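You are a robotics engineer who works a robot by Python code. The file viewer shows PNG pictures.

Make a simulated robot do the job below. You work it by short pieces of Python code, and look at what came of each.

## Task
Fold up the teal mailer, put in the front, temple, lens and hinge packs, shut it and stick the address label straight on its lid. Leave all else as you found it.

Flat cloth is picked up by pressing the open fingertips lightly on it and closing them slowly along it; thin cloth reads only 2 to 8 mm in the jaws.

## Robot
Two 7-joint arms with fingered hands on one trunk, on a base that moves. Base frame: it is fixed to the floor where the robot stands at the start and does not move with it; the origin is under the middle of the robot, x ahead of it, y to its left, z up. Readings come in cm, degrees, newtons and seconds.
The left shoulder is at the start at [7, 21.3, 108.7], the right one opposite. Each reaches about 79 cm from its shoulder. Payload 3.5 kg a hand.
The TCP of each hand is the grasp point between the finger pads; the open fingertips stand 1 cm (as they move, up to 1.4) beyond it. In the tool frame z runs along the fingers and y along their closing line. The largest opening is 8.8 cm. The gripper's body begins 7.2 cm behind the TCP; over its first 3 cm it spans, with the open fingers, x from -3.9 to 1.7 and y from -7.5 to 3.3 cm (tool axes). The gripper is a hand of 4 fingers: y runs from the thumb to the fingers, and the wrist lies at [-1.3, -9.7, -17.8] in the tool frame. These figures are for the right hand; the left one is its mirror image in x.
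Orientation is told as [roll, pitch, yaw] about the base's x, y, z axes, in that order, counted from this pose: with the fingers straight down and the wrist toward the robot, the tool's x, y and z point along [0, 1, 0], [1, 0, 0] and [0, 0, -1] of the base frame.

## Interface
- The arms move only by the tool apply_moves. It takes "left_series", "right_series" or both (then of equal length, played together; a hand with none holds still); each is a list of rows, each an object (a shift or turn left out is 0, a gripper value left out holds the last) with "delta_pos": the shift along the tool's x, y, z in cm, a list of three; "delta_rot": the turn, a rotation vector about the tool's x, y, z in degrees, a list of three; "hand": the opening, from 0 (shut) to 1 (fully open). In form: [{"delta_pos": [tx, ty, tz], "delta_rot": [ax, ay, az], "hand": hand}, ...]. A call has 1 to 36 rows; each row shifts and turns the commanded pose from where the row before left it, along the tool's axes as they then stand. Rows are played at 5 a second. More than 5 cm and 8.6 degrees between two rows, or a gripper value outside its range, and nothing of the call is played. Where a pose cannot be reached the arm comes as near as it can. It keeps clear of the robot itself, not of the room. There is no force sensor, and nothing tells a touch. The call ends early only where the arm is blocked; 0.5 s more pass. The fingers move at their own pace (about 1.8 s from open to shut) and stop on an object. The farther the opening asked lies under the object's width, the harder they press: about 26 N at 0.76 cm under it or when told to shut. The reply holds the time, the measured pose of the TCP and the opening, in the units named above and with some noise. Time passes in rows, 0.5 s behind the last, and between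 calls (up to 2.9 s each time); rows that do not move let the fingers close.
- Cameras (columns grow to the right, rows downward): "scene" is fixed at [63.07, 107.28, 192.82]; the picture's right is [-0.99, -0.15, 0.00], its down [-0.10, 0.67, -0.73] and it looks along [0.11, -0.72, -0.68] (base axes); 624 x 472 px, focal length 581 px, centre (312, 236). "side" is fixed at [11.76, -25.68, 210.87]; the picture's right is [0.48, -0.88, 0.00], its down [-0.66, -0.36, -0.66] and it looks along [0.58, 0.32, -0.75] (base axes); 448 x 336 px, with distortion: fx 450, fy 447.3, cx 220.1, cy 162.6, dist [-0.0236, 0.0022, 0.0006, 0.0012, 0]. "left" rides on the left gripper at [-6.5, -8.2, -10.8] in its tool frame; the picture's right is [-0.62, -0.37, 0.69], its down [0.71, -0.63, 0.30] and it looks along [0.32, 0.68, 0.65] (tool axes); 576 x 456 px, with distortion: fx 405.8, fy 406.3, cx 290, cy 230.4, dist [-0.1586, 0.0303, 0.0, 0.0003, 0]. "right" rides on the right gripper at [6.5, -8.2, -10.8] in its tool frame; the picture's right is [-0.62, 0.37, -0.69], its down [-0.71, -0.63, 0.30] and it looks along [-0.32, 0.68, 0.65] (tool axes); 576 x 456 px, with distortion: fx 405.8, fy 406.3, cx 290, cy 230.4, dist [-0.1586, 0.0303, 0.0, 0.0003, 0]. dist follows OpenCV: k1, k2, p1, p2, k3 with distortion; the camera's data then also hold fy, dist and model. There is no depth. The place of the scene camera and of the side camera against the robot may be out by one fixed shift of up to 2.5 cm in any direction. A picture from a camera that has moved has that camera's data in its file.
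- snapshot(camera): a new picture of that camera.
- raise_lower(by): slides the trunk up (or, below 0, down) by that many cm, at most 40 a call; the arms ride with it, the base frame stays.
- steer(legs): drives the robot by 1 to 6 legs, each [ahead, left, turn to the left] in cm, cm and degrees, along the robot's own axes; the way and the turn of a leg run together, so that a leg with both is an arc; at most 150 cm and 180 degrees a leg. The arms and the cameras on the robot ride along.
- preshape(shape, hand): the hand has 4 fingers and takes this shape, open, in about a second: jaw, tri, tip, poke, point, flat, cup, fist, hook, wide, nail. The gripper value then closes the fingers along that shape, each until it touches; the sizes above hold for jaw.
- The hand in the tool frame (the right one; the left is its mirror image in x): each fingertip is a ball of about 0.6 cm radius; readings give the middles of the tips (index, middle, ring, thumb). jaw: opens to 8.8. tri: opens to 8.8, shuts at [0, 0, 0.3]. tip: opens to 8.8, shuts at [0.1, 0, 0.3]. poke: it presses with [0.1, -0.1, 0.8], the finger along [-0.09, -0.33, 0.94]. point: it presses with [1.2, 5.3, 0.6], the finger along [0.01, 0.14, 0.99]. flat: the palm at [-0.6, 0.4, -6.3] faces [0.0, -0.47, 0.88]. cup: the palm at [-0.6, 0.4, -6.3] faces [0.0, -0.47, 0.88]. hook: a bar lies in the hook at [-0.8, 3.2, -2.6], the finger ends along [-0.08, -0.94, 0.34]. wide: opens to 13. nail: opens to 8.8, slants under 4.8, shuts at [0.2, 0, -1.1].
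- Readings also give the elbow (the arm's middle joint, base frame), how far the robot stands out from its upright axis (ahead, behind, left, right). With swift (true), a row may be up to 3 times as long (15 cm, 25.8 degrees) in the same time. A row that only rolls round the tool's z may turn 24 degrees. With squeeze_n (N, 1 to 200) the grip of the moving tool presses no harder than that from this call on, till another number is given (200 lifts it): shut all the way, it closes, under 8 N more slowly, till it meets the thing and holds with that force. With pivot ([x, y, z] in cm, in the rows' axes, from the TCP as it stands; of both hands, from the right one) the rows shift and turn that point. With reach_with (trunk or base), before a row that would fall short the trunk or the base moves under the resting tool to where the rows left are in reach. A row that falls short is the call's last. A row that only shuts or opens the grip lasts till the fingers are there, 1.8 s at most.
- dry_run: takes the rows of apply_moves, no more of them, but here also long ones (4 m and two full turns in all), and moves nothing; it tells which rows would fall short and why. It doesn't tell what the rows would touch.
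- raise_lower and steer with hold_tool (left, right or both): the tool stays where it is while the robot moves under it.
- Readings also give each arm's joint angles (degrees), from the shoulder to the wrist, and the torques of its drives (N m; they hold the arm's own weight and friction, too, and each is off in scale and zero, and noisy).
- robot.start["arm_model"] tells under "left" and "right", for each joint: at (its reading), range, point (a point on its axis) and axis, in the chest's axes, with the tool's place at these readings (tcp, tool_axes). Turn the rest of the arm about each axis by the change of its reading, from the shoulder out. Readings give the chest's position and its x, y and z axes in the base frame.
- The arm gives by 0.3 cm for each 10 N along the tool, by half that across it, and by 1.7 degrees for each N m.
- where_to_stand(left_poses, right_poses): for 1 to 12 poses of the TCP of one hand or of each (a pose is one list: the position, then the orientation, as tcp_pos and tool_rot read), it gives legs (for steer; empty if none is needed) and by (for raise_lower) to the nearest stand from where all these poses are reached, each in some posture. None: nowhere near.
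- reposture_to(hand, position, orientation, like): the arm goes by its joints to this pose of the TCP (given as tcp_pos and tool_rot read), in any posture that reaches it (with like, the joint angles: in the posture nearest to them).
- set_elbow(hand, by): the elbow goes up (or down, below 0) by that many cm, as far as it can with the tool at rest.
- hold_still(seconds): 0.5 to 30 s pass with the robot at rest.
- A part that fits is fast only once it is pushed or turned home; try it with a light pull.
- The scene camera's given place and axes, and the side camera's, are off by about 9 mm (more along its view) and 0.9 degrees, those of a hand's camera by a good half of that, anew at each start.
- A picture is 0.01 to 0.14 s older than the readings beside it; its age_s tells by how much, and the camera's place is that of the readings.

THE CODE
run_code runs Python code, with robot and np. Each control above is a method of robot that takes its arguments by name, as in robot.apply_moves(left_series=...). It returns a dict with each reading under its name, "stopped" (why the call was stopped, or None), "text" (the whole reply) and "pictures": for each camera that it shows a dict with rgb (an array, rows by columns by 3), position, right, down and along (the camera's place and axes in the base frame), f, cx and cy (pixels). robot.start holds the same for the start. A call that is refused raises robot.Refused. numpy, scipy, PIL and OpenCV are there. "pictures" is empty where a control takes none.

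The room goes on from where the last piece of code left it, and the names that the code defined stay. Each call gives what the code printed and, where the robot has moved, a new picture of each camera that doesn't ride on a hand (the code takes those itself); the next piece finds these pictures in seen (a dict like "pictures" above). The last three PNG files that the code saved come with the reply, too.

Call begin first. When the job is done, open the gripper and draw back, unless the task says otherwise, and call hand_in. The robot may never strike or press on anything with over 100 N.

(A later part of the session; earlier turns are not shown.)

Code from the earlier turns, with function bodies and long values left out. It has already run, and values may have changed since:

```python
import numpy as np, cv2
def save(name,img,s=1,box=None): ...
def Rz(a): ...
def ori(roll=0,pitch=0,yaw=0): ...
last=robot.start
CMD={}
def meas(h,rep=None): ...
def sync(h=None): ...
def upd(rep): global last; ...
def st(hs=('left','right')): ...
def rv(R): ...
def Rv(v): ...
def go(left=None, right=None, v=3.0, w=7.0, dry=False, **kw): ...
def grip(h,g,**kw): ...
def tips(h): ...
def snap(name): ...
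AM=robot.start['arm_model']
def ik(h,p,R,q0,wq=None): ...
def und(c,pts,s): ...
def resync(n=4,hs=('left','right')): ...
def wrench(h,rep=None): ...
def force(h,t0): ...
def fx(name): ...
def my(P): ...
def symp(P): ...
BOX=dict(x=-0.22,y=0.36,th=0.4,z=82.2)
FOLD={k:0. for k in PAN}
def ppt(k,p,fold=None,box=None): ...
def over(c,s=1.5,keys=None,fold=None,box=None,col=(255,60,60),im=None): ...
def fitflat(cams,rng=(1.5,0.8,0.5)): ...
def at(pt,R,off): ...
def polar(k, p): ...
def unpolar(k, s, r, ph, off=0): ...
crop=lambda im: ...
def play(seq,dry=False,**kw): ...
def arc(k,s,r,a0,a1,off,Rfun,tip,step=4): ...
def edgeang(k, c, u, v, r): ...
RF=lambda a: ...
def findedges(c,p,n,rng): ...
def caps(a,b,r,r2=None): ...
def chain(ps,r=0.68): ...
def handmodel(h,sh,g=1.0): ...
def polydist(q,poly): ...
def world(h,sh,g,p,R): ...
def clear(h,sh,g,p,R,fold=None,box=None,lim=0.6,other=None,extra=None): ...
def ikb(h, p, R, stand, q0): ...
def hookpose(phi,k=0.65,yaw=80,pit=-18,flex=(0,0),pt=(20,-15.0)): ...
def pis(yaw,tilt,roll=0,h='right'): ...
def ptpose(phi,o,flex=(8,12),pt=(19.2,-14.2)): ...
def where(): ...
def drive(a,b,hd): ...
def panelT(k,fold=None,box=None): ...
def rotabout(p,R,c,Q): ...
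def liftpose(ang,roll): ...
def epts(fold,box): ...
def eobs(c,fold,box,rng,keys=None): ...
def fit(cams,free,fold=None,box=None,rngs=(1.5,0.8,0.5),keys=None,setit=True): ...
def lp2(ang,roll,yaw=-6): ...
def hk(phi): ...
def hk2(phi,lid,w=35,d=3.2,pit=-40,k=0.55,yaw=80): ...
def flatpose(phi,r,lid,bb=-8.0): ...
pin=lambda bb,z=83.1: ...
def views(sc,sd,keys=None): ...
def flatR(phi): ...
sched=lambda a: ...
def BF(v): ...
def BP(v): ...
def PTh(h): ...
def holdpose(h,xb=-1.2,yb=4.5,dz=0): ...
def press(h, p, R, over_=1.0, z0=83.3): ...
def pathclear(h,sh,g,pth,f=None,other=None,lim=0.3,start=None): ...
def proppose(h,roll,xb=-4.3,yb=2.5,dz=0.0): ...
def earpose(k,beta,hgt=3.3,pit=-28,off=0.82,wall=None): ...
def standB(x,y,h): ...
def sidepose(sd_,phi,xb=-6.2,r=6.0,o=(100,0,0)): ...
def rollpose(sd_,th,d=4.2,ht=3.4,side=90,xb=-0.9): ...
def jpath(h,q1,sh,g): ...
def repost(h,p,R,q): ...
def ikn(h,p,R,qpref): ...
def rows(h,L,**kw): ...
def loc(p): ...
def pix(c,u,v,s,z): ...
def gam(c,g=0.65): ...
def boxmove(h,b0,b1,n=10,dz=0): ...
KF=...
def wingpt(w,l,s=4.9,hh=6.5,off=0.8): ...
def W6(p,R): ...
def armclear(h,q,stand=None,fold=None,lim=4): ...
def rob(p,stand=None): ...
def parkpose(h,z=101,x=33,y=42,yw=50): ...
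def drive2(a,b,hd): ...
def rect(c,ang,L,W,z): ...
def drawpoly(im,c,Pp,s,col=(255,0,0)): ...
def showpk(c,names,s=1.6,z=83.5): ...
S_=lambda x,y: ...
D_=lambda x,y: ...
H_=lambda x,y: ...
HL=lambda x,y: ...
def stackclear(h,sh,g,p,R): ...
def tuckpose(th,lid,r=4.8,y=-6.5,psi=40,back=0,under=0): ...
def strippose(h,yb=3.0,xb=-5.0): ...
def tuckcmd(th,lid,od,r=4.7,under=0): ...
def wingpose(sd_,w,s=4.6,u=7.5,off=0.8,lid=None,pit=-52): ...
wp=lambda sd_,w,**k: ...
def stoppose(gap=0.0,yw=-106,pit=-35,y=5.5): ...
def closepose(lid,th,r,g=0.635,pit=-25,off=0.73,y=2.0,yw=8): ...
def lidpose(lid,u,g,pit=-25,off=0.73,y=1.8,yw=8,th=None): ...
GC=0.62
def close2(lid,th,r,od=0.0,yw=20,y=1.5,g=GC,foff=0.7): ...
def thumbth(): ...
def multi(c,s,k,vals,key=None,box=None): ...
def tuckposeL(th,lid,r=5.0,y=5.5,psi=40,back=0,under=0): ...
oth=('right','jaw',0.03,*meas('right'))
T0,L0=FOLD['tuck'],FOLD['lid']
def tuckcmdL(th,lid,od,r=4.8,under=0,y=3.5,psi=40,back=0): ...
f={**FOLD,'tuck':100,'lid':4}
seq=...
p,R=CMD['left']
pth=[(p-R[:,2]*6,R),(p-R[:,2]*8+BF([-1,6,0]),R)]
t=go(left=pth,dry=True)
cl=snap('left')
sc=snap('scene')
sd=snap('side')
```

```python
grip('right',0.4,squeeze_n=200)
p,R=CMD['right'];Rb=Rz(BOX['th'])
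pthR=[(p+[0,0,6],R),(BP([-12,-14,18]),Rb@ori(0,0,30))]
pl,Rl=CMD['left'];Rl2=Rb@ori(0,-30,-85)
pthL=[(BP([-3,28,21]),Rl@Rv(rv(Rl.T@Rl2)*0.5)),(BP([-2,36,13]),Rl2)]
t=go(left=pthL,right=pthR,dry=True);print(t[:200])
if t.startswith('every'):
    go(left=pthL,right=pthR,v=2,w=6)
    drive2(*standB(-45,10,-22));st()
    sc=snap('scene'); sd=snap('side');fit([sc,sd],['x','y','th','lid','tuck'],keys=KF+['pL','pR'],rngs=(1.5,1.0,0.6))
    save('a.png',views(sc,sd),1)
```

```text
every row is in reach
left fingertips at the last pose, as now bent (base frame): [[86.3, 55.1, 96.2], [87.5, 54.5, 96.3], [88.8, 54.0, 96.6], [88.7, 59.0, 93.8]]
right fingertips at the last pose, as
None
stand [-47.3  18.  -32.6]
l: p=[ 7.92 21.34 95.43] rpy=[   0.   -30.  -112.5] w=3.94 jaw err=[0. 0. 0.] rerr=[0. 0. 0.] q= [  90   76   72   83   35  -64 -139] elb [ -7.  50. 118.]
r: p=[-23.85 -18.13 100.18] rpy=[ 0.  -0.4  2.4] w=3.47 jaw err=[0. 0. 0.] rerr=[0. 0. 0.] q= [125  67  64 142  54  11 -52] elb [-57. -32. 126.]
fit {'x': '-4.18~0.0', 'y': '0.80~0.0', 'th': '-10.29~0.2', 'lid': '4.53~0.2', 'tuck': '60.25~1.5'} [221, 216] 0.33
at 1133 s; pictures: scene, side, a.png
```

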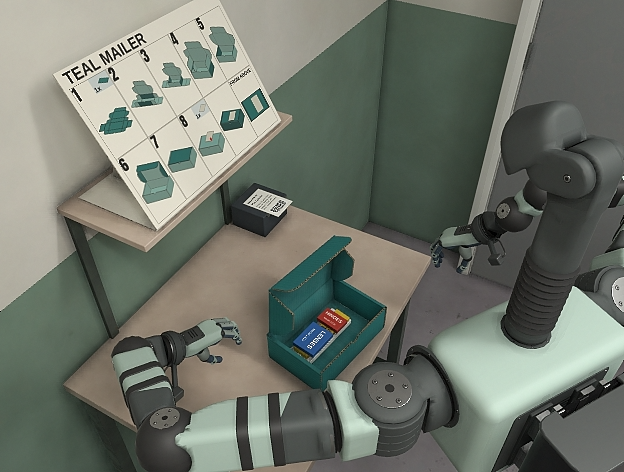

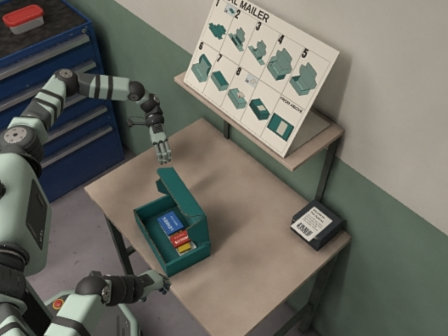

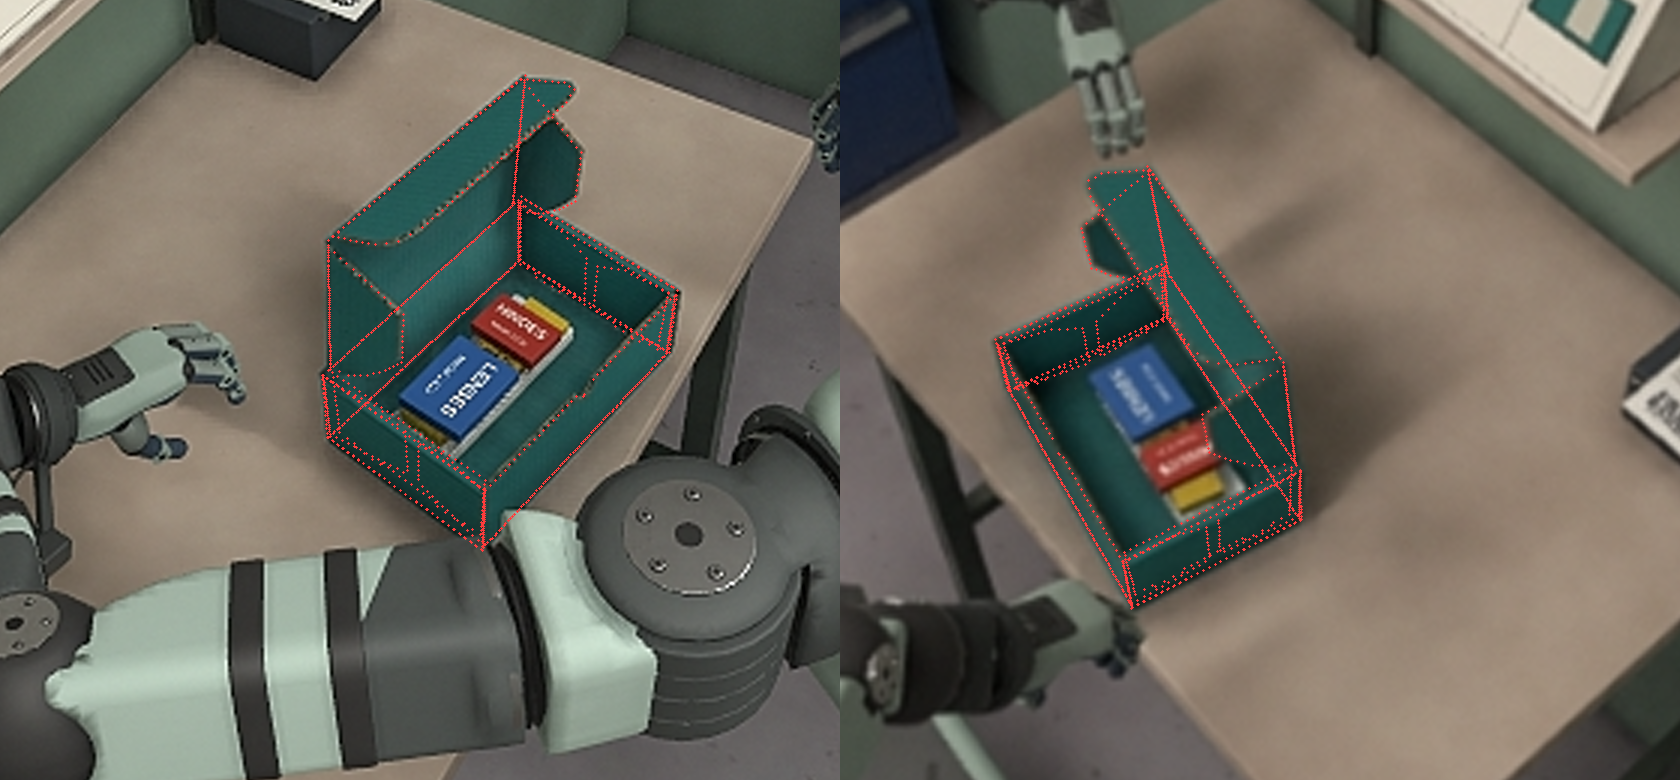

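```python
import inspect
sc=snap('scene');sd=snap('side');cl=snap('left');cr=snap('right')
st();print(where())
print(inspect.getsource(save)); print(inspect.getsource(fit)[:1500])
save('a.png',np.hstack([cv2.resize(sc['rgb'],None,fx=1.6,fy=1.6,interpolation=cv2.INTER_CUBIC)[:750],cv2.resize(sd['rgb'],None,fx=2.24,fy=2.24,interpolation=cv2.INTER_CUBIC)[:750]]))
```

```text
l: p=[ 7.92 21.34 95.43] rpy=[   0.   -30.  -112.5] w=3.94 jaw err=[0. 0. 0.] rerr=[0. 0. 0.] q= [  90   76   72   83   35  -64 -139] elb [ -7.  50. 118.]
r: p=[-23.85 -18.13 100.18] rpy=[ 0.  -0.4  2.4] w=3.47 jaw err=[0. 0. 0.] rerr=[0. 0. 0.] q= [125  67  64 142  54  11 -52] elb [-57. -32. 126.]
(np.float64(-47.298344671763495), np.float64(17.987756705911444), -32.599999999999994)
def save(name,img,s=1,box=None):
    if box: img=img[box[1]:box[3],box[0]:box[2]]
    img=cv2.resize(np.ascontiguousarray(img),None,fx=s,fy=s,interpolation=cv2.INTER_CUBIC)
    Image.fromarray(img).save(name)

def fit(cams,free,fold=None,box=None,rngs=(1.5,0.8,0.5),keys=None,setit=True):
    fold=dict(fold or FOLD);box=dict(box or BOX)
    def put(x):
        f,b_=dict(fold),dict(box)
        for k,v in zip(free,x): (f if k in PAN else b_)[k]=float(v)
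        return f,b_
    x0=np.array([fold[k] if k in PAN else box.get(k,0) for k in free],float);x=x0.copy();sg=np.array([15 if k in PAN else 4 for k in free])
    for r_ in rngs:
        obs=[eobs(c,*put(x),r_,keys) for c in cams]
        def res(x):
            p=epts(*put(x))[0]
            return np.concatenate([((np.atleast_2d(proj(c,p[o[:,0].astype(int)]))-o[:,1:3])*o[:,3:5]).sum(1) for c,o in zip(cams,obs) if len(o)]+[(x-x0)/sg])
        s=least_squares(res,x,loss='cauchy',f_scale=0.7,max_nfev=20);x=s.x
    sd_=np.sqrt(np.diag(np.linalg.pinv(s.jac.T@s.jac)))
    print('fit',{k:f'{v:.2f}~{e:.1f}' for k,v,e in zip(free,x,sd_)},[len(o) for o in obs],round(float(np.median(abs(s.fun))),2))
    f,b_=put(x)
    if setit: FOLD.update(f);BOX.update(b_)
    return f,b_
at 1133 s; pictures: none, as the robot has not moved
```

View a.png

```text
The path a.png is not an absolute path, it should start with `/`. Maybe you meant /a.png?
```

```python
import os;print(os.getcwd(),[f for f in os.listdir('.') if f.endswith('.png')][:20])
im=np.hstack([cv2.resize(sc['rgb'],None,fx=1.6,fy=1.6,interpolation=cv2.INTER_CUBIC)[:750],cv2.resize(sd['rgb'],None,fx=2.24,fy=2.24,interpolation=cv2.INTER_CUBIC)[:750]])
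save('a1.png',im)
save('b1.png',views(sc,sd))
```

```text
/workdir/runs/start0 ['a.png', 'c.png', 'b.png']
at 1133 s; pictures: b1.png
```

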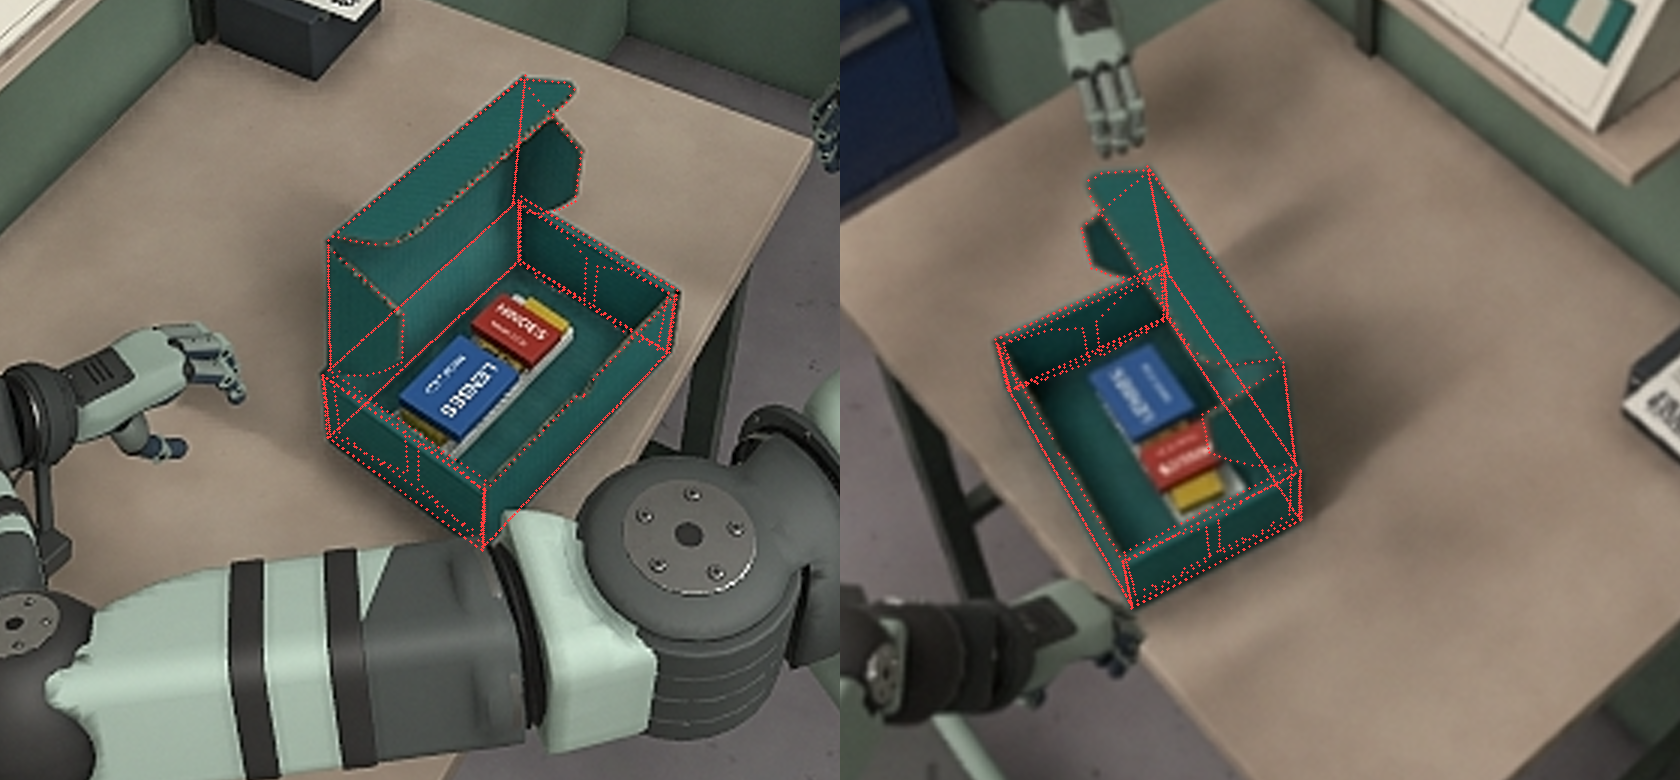

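```python
Rb=Rz(BOX['th'])
def stop2(gap=0.0,y=2.0,h=6.0,yw=-112,pit=-35):
    R=Rz(BOX['th'])@ori(0,pit,yw);return at(ppt('B',[7.5+h,y,-0.73-gap]),R,[-0.5,0.6,0.3]),R
for gap in (1.5,0):
    p,R=stop2(gap);print(gap,p.round(1),loc(p).round(1),clear('left','jaw',0,p,R,lim=1.5))
pL=[(*stop2(5),0.0),(*stop2(1.5),0.0)]
print(pathclear('left','jaw',0.2,pL),go(left=pL,dry=True))
print('GC',GC)
G=0.54
path=[]
for lid,th,r in [(4.5,60,3.7),(12,65,3.9),(20,70,4.2)]:
    p,R,f=closepose(lid,th,r,g=G,pit=14,yw=22,y=1.5);path.append((p,R,G));print(lid,th,loc(p).round(1),clear('right','jaw',G,p,R,f,lim=0.8,other=('left','jaw',0,*stop2(0))))
for lid,th,r in [(24,71,4.3),(32,72,4.3),(42,72,4.3),(55,72,4.3),(56,90,4.4),(57,107,4.5),(63,106,4.5),(69,104,4.2)]:
    p,R,f,pit=close2(lid,th,r,yw=22,y=1.5,g=G);path.append((p,R,G));Rk,tk=panelT('lid',f)
    print(lid,th,loc(p).round(1),round(pit,1),'idx',((p+R@[0.47,0.6+4.35*G,0.25]-tk)@Rk-[14.8,0,0]).round(1),clear('right','jaw',G,p,R,f,lim=0.8,other=('left','jaw',0,*stop2(0))))
p0,R0,_=path[0]
pre=[(p0+BF([-9,-8,3]),R0,G),(p0+BF([-2,0,3]),R0,G)]
print(pathclear('right','jaw',G,pre))
print(go(right=pre+path,dry=True,v=5,w=8.5))
```

```text
1.5 [ 6.7  1.3 88. ] [10.6  2.4  5.8] index/B:1.5 index/lid:1.5
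0 [ 5.2  1.6 88.1] [9.1 2.4 5.9] index/B:-0.0 index/lid:-0.0 palm/lid:0.7 thumb/B:0.8 middle/B:1.3 middle/lid:1.3 thumb/lid:1.5
[] every row is in reach
left fingertips at the last pose, as now bent (base frame): [[79.7, 21.0, 89.0], [80.5, 19.8, 89.1], [81.5, 18.8, 89.4], [83.4, 23.2, 86.2]]
GC 0.62
4.5 60 [ 6.7  2.6 23.7] thumb/tuck:-0.1
12 65 [ 4.2  2.6 22.8] thumb/tuck:-0.1 index/lid:0.8 index/tuck:0.8
20 70 [ 1.6  2.6 21.5] index/lid:-0.1 thumb/tuck:-0.1 index/tuck:0.4 middle/lid:0.4
24 71 [ 0.5  2.6 21.1] 7.6 idx [13.9  4.1 -0.7] index/lid:-0.1 thumb/tuck:-0.1 index/tuck:0.2 middle/lid:0.4 middle/tuck:0.7
32 72 [-1.3  2.6 19.9] -0.5 idx [13.9  4.1 -0.7] index/lid:-0.1 thumb/tuck:-0.1 index/tuck:0.2 middle/lid:0.3 middle/tuck:0.7
42 72 [-3.3  2.6 18.1] -9.2 idx [13.9  4.1 -0.7] index/lid:-0.1 thumb/tuck:-0.1 index/tuck:0.2 middle/lid:0.3 middle/tuck:0.8
55 72 [-5.4  2.5 15.3] -20.2 idx [13.8  4.  -0.7] index/lid:-0.1 thumb/tuck:-0.1 middle/lid:0.2 index/tuck:0.3 ring/lid:0.7
56 90 [-5.1  2.4 14.4] -31.6 idx [13.4  3.8 -0.7] index/lid:-0.1 thumb/tuck:-0.1 middle/lid:0.2 index/tuck:0.5 ring/lid:0.6
57 107 [-4.2  2.4 13.4] -35.2 idx [12.3  3.8 -0.7] index/lid:-0.1 thumb/tuck:-0.1 middle/lid:0.2 ring/lid:0.6
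63 106 [-4.8  2.3 12.1] -39.9 idx [12.3  3.6 -0.7] index/lid:-0.1 thumb/tuck:-0.1 middle/lid:0.1 ring/lid:0.5
69 104 [-5.1  2.3 10.9] -38.7 idx [11.9  3.7 -0.7] index/lid:-0.1 thumb/tuck:-0.1 middle/lid:0.1 ring/lid:0.4
['[0:0.9] ring/tuck:0.3', '[0:1.0] middle/tuck:0.1', '[1:0.2] index/tuck:0.1 middle/tuck:0.2']
every row is in reach
right fingertips at the last pose, as now bent (base frame): [[70.3, 30.0, 94.3], [70.1, 28.7, 94.3], [69.8, 27.3, 94.6], [66.5, 30.1, 91.4]]
at 1133 s; pictures: scene, side
```

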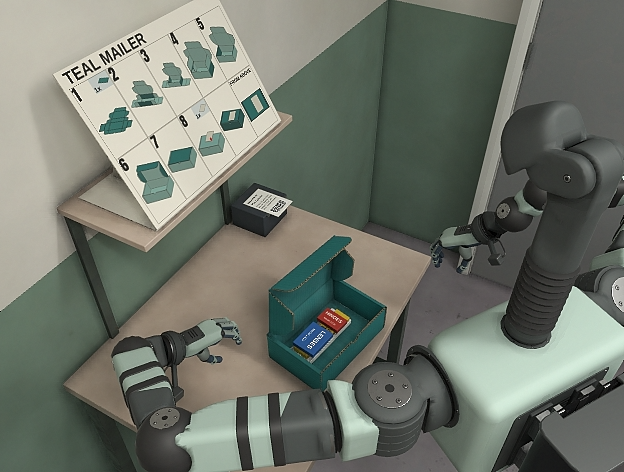

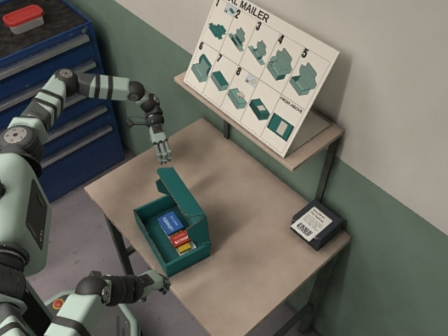

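```python
pre=[(p0+BF([-14,-10,5]),R0,G),(p0+BF([-3,0,5]),R0,G),(p0+BF([-0.5,0,1.3]),R0,G)]
print(pathclear('right','jaw',G,pre))
print(go(right=pre,dry=True,v=4,w=8)[:60])
go(left=[(*stop2(5),0.2),(*stop2(1.5),0.0)],squeeze_n=200)
go(right=pre,v=4,w=8)
upd(robot.hold_still(seconds=0.5));st()
sc=snap('scene');sd=snap('side');cl=snap('left');cr=snap('right')
print(loc(tips('left')).round(2)); print(np.array(last['right_fingertips']))
thumbth()
save('a.png',views(sc,sd,['lid','tuck','B','F','wL','wR']))
save('b.png',np.hstack([over(gam(cl),1.5,['lid','tuck','B','F','wL','wR']),over(gam(cr),1.5,['lid','tuck','B','F','wL','wR'])]))
```

```text
[]
every row is in reach
right fingertips at the last pose, as 
l: p=[ 7.08  1.34 87.85] rpy=[  -0.2  -34.8 -122.4] w=0.0 jaw err=[ 0.4   0.05 -0.19] rerr=[ 0.3  0.  -0.2] q= [  74   40   77   56   16  -65 -129] elb [ -1.  34. 112.]
r: p=[  2.33   2.35 107.31] rpy=[-0.  14.2 11.7] w=4.69 jaw err=[-0.05  0.11  0.12] rerr=[-0.   0.2 -0. ] q= [124 -13  67  65  54 -28 -45] elb [-27.  -9. 134.]
[[10.59  2.79  5.36]
 [11.58  1.98  5.59]
 [13.02  1.58  5.79]
 [10.76  2.08  6.34]]
[[ 0.5   2.99  0.31]
 [-0.92  2.95  0.29]
 [-2.28  3.    0.02]
 [ 0.02 -2.95  0.28]]
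theta 48.6 r 5.07 index [16.71  4.21 -1.71]
at 1139 s; pictures: scene, side, a.png, b.png
```

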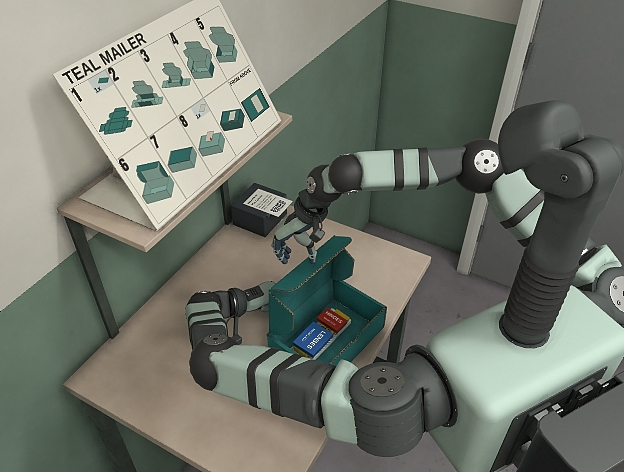

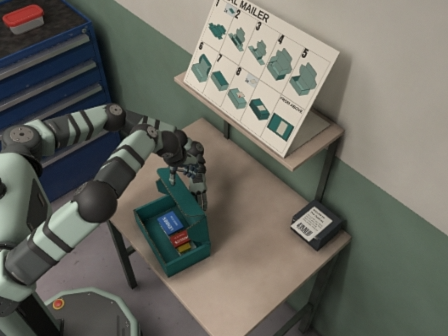

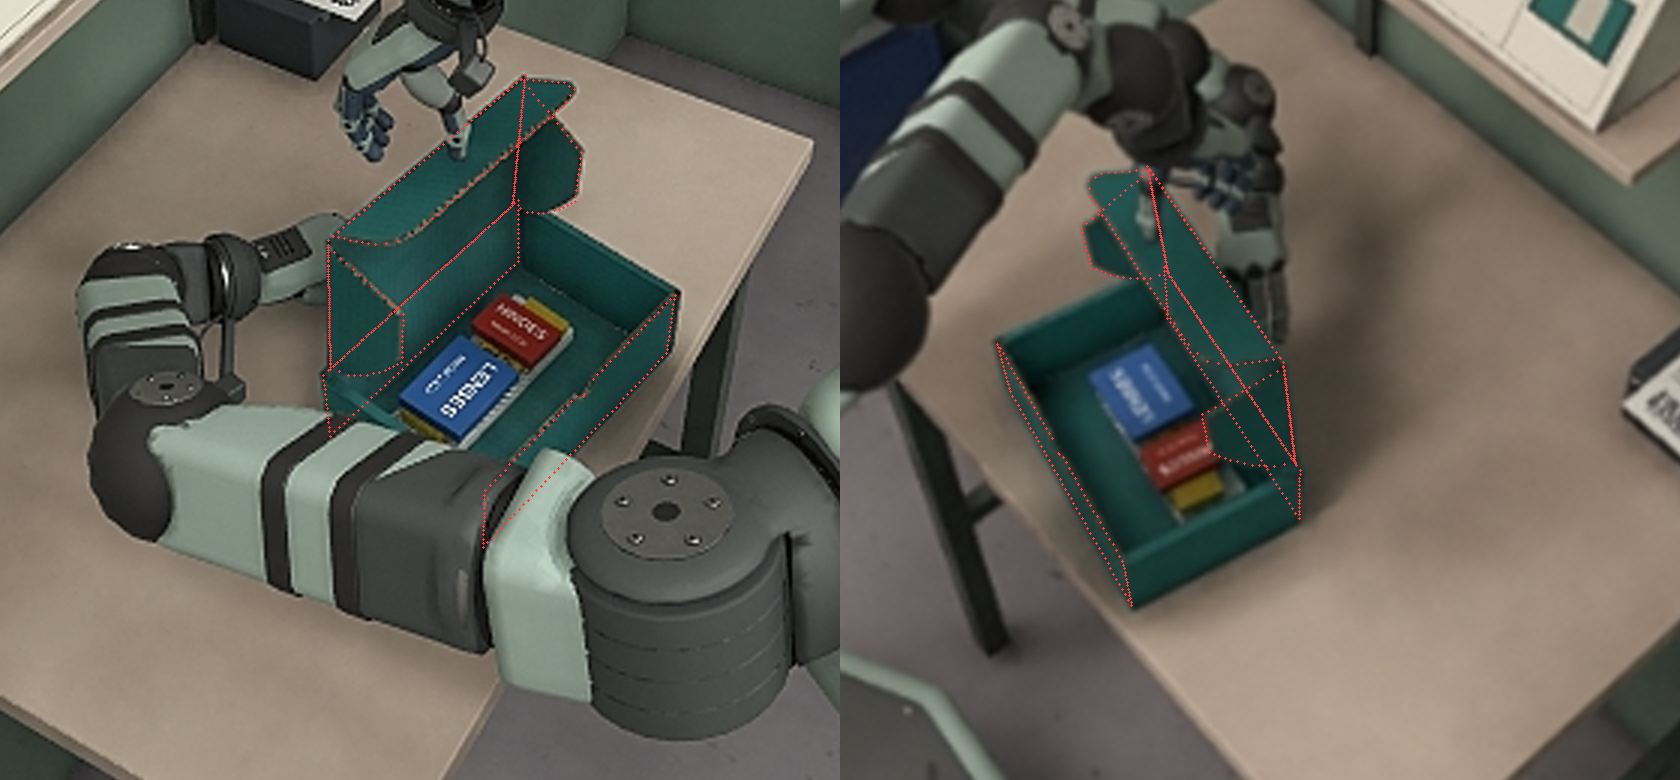

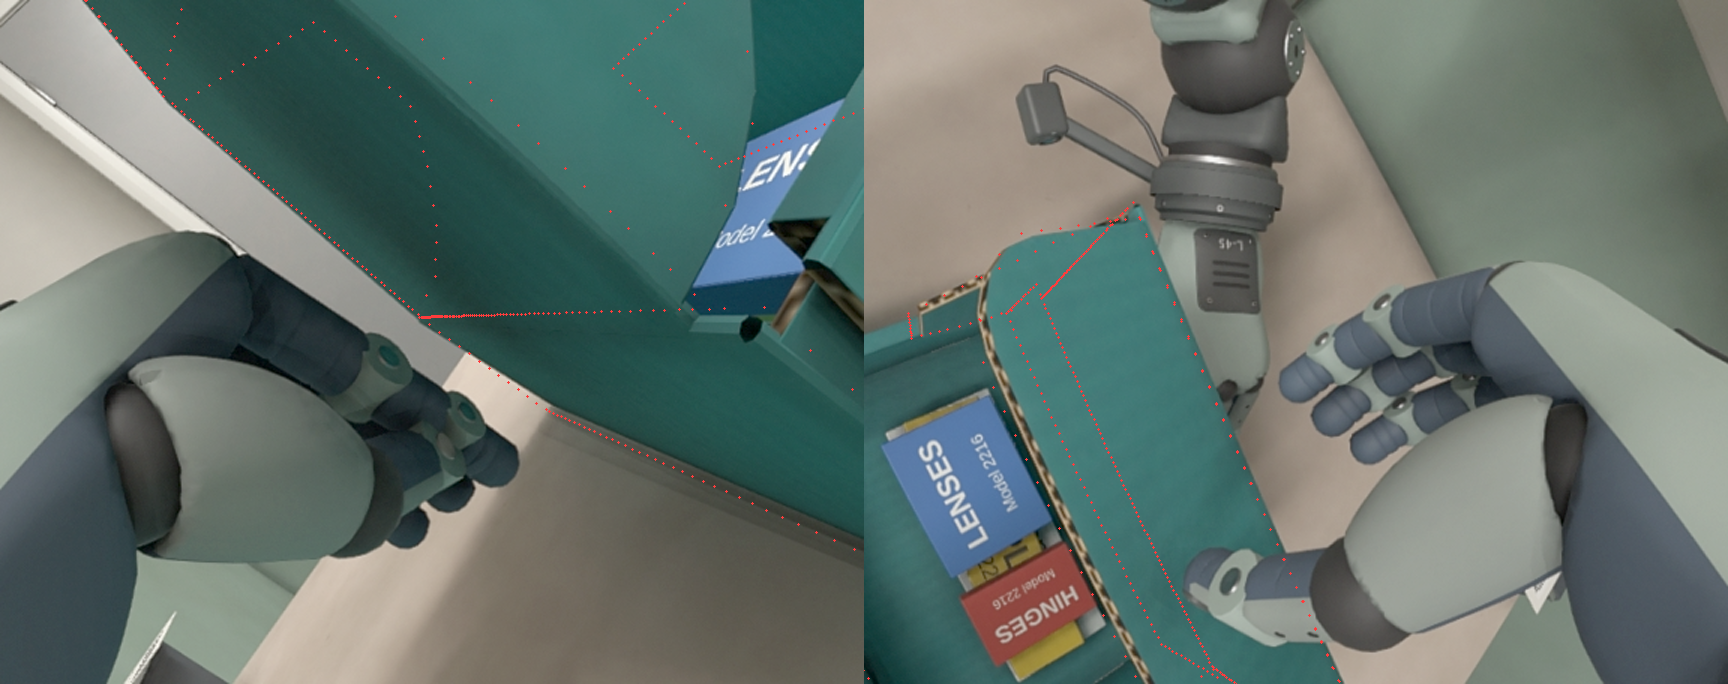

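```python
print(last['text'])
print(armclear('left',last['left_joint angles']),armclear('right',last['right_joint angles']))
print(clear('left','jaw',0,*meas('left'),lim=3))
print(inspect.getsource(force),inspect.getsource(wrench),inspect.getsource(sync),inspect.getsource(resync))
print(AM['left']['range'])
```

```text
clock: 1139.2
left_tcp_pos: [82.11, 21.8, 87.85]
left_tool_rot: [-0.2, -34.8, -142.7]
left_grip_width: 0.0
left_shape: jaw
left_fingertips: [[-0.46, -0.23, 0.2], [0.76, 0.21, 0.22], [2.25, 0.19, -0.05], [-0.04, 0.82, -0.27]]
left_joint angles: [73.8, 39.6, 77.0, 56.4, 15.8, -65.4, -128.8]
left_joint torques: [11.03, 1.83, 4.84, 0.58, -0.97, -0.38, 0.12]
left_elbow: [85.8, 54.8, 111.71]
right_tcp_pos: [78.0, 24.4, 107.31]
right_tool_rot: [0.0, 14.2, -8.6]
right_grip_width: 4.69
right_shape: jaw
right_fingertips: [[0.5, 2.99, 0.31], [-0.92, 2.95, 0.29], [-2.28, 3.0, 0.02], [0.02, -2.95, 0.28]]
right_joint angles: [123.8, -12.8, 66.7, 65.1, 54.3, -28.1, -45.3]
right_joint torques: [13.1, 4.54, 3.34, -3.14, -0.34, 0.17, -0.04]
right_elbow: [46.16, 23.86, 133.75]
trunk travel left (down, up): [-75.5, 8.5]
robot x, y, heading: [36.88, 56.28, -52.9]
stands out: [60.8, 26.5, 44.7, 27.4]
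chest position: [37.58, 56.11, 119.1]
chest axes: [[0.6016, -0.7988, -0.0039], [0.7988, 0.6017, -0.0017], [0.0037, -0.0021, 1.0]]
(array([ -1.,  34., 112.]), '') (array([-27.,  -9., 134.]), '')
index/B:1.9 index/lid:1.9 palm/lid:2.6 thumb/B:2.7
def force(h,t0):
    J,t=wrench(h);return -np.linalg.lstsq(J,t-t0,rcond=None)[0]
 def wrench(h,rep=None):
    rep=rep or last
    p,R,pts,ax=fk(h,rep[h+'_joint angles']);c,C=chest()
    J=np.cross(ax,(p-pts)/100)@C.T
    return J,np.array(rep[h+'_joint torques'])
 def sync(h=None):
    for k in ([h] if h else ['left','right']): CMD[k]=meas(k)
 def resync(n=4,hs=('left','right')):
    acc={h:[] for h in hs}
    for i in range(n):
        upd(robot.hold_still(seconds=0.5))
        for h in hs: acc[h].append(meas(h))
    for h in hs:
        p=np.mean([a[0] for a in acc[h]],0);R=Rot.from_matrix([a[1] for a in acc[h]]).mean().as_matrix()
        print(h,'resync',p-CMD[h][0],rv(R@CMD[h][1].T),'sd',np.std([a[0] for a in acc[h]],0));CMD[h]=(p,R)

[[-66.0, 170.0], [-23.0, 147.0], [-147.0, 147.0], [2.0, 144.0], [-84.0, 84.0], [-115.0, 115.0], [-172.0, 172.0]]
at 1139 s; pictures: none, as the robot has not moved
```

```python
go(right=path[:5],v=1.2,w=4)
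upd(robot.hold_still(seconds=0.5));st()
sc=snap('scene');sd=snap('side');cl=snap('left');cr=snap('right')
FOLD.update(lid=32,tuck=72)
KS=['lid','tuck','B','F','wL','wR']
thumbth()
save('a.png',views(sc,sd,KS))
save('b.png',np.hstack([over(gam(cl),1.5,KS),over(gam(cr),1.5,KS)]))
```

```text
l: p=[ 7.05  1.35 87.86] rpy=[  -0.1  -34.9 -122.6] w=0.0 jaw err=[ 0.36  0.06 -0.18] rerr=[ 0.1  0.  -0.4] q= [  74   39   77   56   16  -66 -129] elb [ -1.  34. 112.]
r: p=[ -4.93   3.69 102.1 ] rpy=[ 0.2 -0.1 11.6] w=4.74 jaw err=[ 0.08  0.09 -0.  ] rerr=[ 0.1  0.4 -0.1] q= [120   5  72 108  48   9 -28] elb [-31. -18. 133.]
theta 72.1 r 4.41 index [13.83  4.29 -0.74]
at 1144 s; pictures: scene, side, a.png, b.png
```

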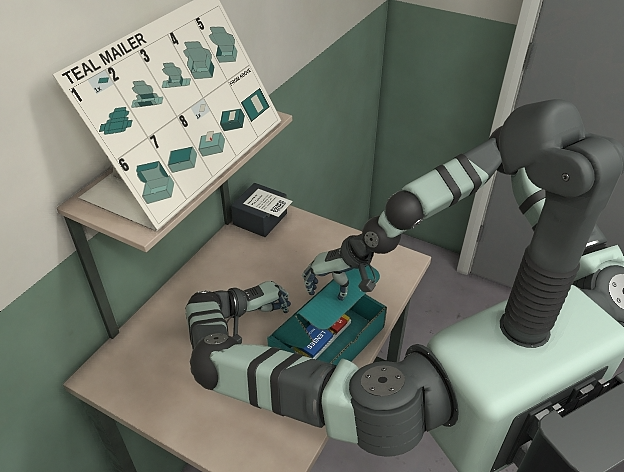

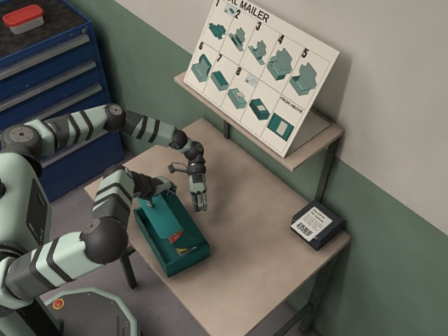

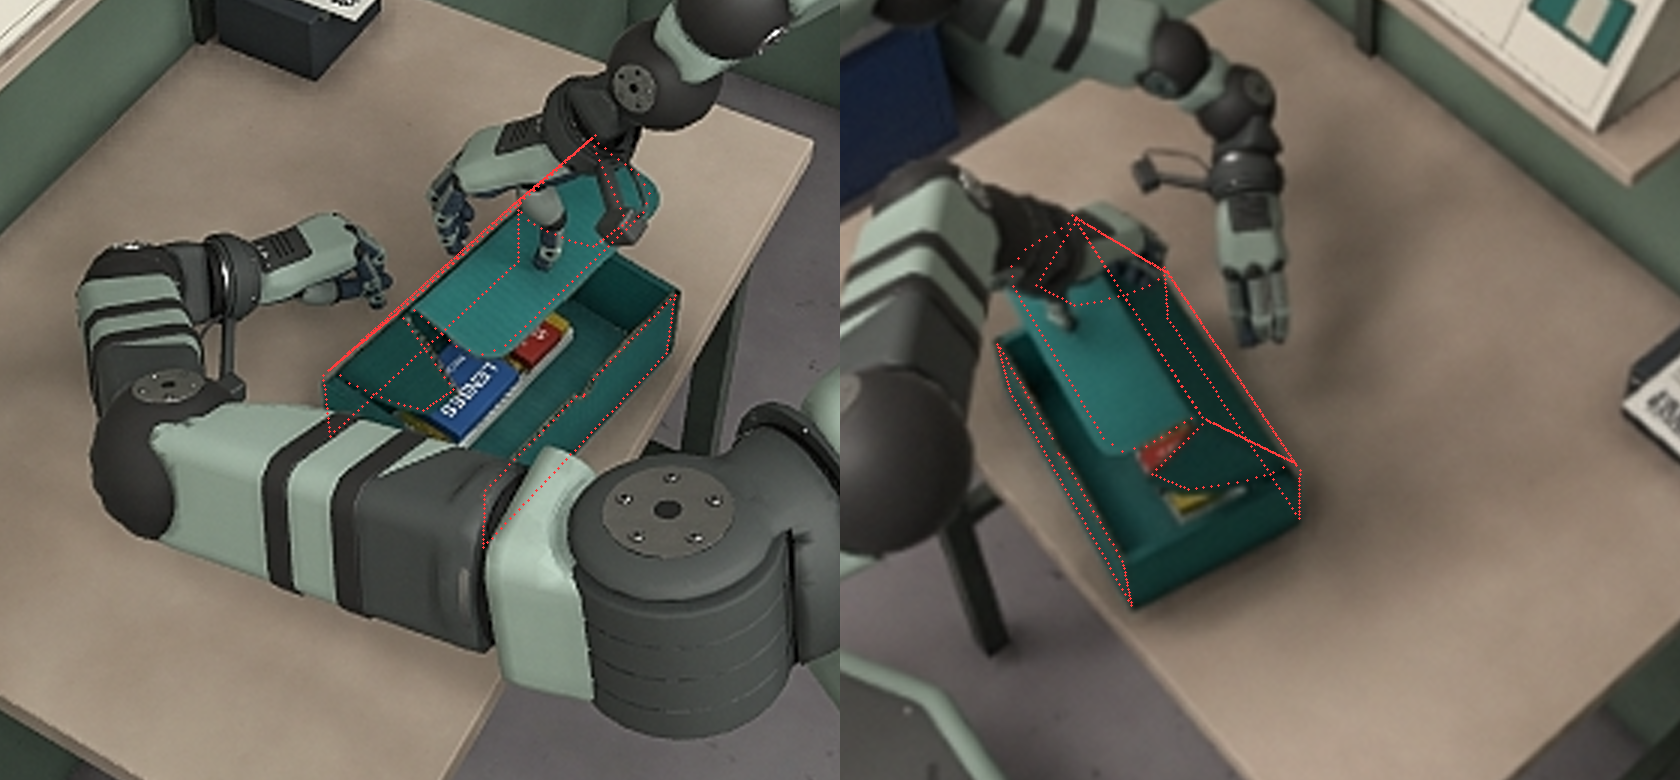

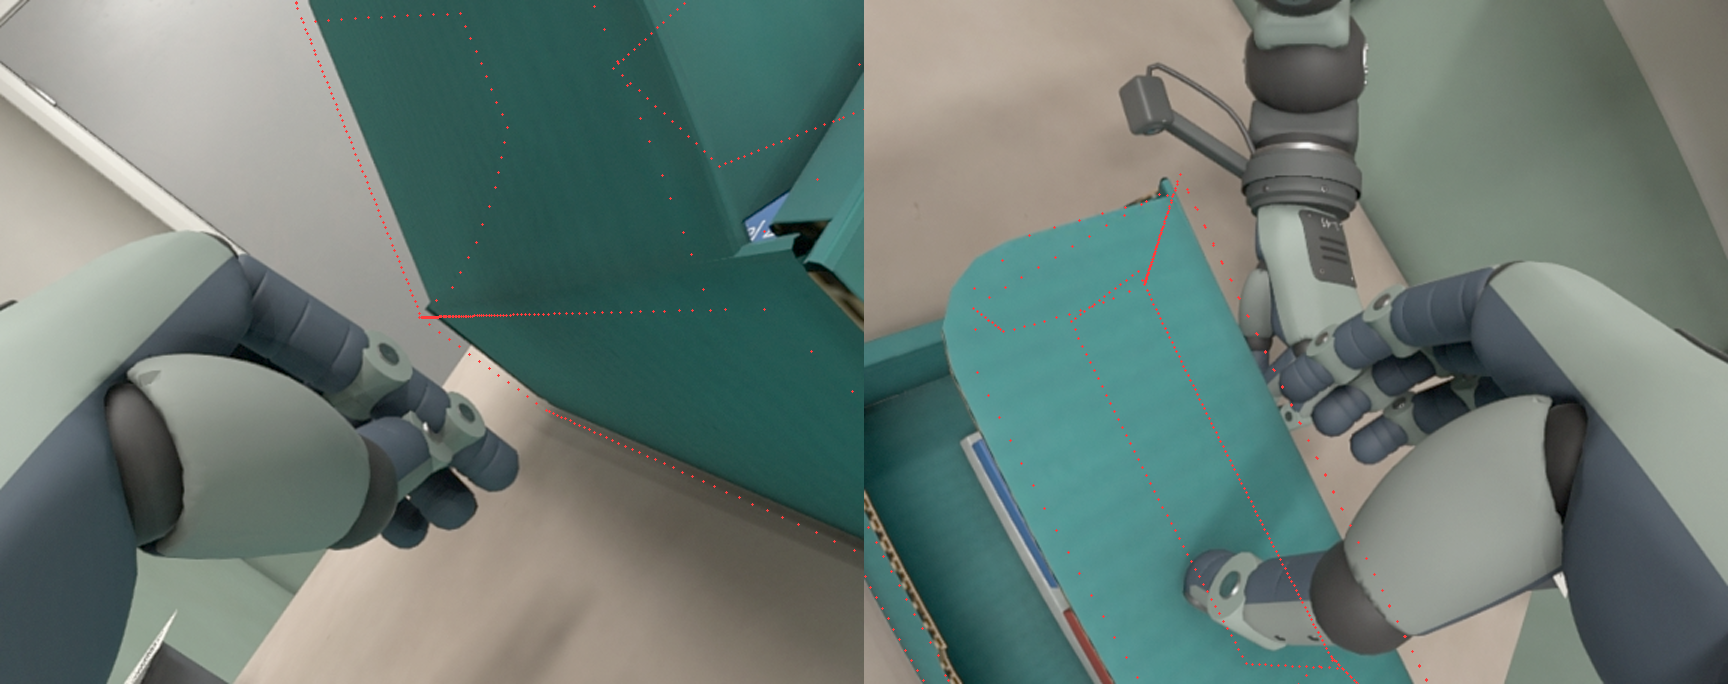

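```python
FOLD.update(lid=32,tuck=70,B=90)
f_,b_=fit([sc,sd,cl,cr],['x','y','th','B','lid','tuck'],keys=KF+['pL','pR'],rngs=(0.7,0.5,0.4))
thumbth();print(KF)
save('a.png',views(sc,sd,KS))
save('b.png',np.hstack([over(gam(cl),1.5,KS),over(gam(cr),1.5,KS)]))
```

```text
fit {'x': '-4.55~0.0', 'y': '0.80~0.0', 'th': '-10.48~0.2', 'B': '90.47~0.3', 'lid': '30.16~0.4', 'tuck': '70.87~2.2'} [111, 162, 25, 40] 0.42
theta 73.8 r 3.73 index [13.51  4.36 -1.32]
['sR', 'iR', 'lid', 'tuck', 'wL', 'wR', 'base', 'sL', 'B']
at 1144 s; pictures: a.png, b.png
```

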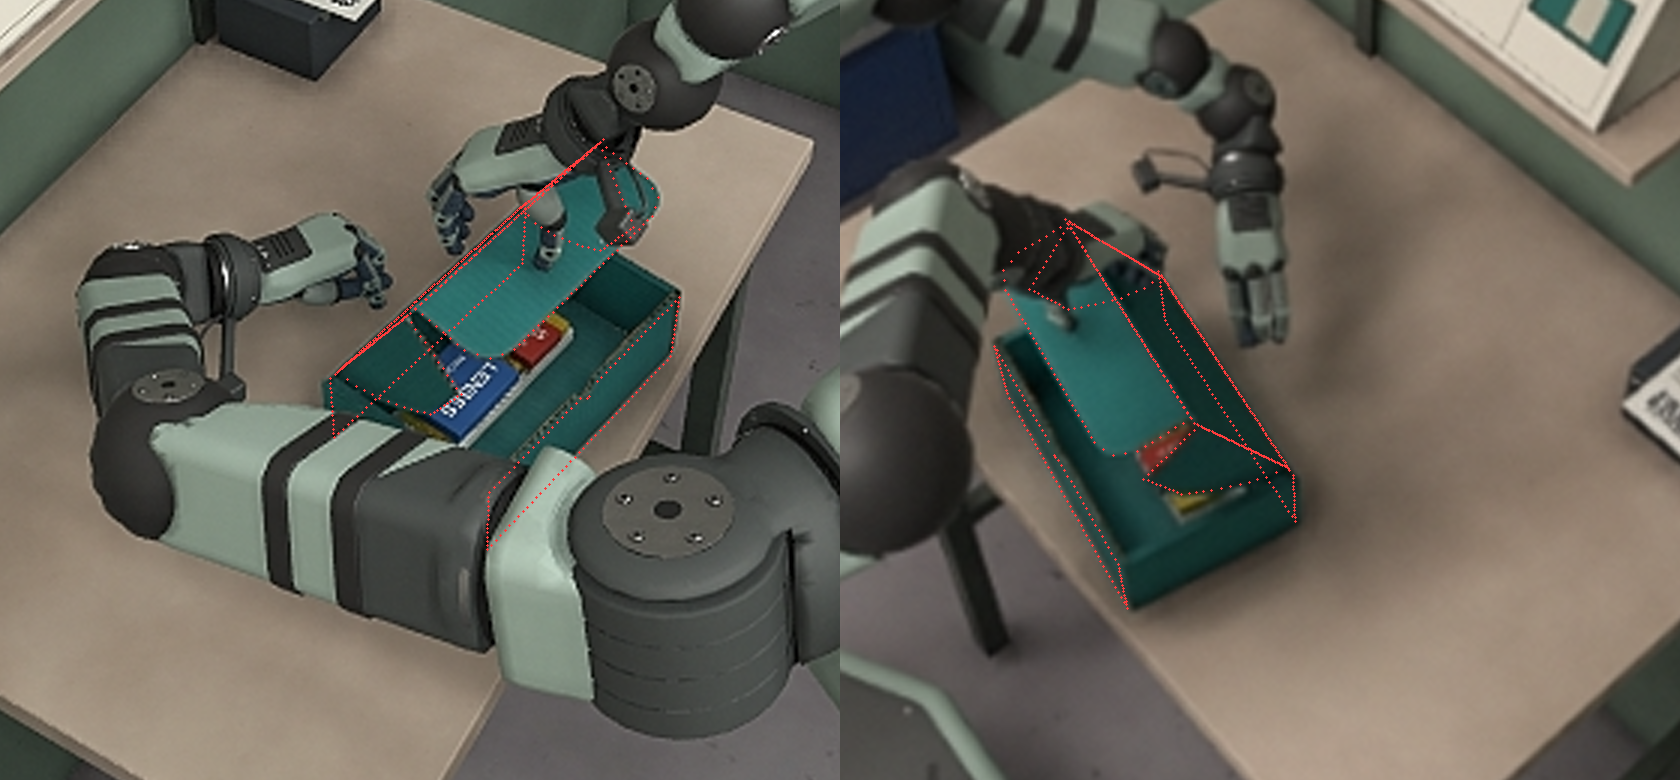

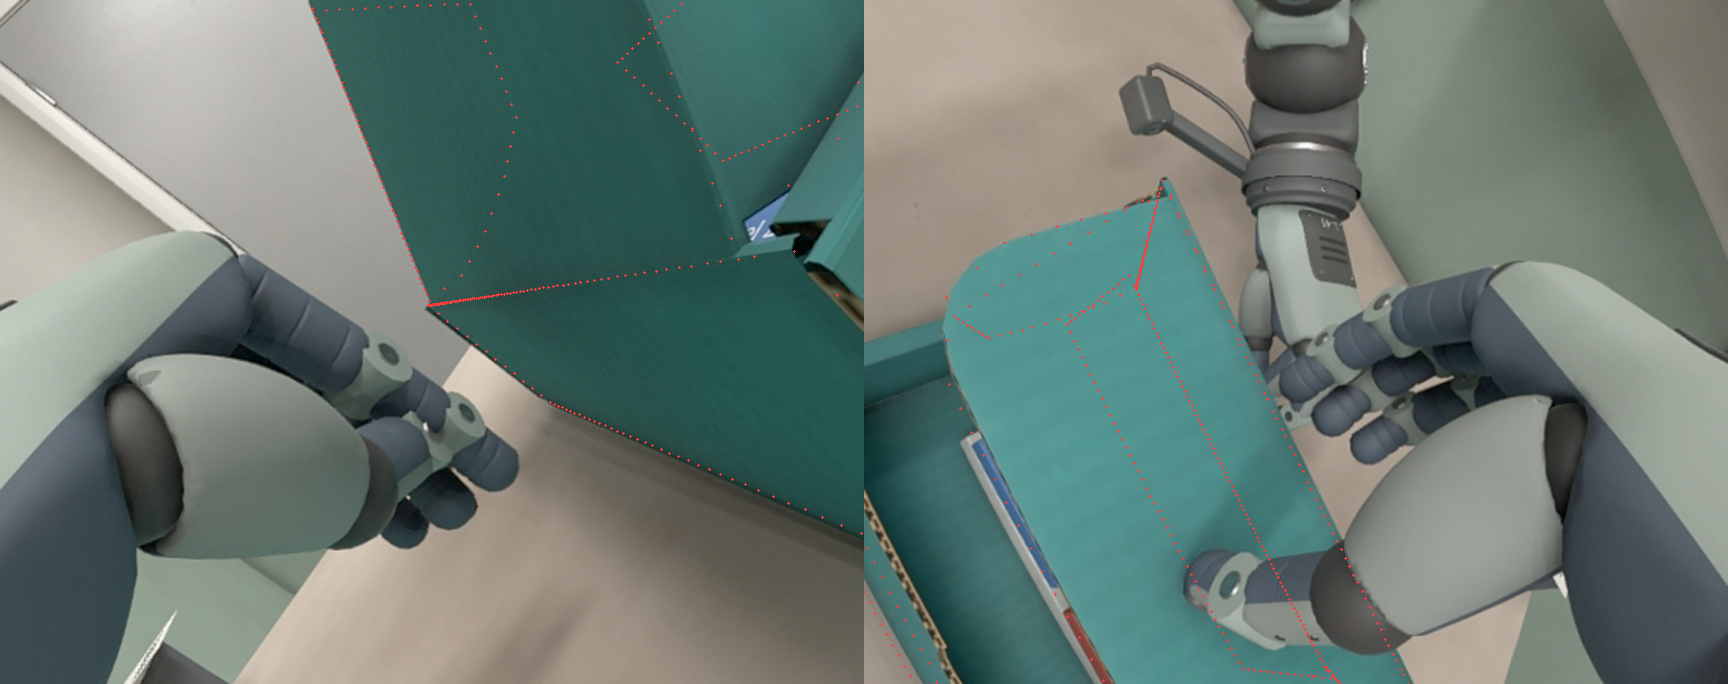

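```python
BOX.update(x=-4.2,y=0.8,th=-10.3)
FOLD.update(B=92,lid=29,tuck=72)
f_,b_=fit([sc,sd,cl,cr],['B','lid','tuck','F'],keys=KF+['pL','pR','F'],rngs=(0.6,0.5,0.4))
thumbth()
f_,b_=fit([sc,sd],['x','y','th','B','lid','tuck'],keys=KF+['pL','pR','F'],rngs=(0.6,0.5,0.4),setit=False)
save('a.png',views(sc,sd,KS))
save('b.png',np.hstack([over(gam(cl),1.5,KS),over(gam(cr),1.5,KS)]))
```

```text
fit {'B': '93.22~0.2', 'lid': '27.31~0.3', 'tuck': '72.79~1.9', 'F': '85.96~1.5'} [127, 163, 36, 46] 0.38
theta 73.8 r 3.75 index [13.51  4.29 -1.31]
fit {'x': '-4.32~0.0', 'y': '0.58~0.1', 'th': '-10.50~0.2', 'B': '92.73~0.4', 'lid': '26.51~0.5', 'tuck': '73.48~3.4'} [155, 171] 0.2
at 1144 s; pictures: a.png, b.png
```

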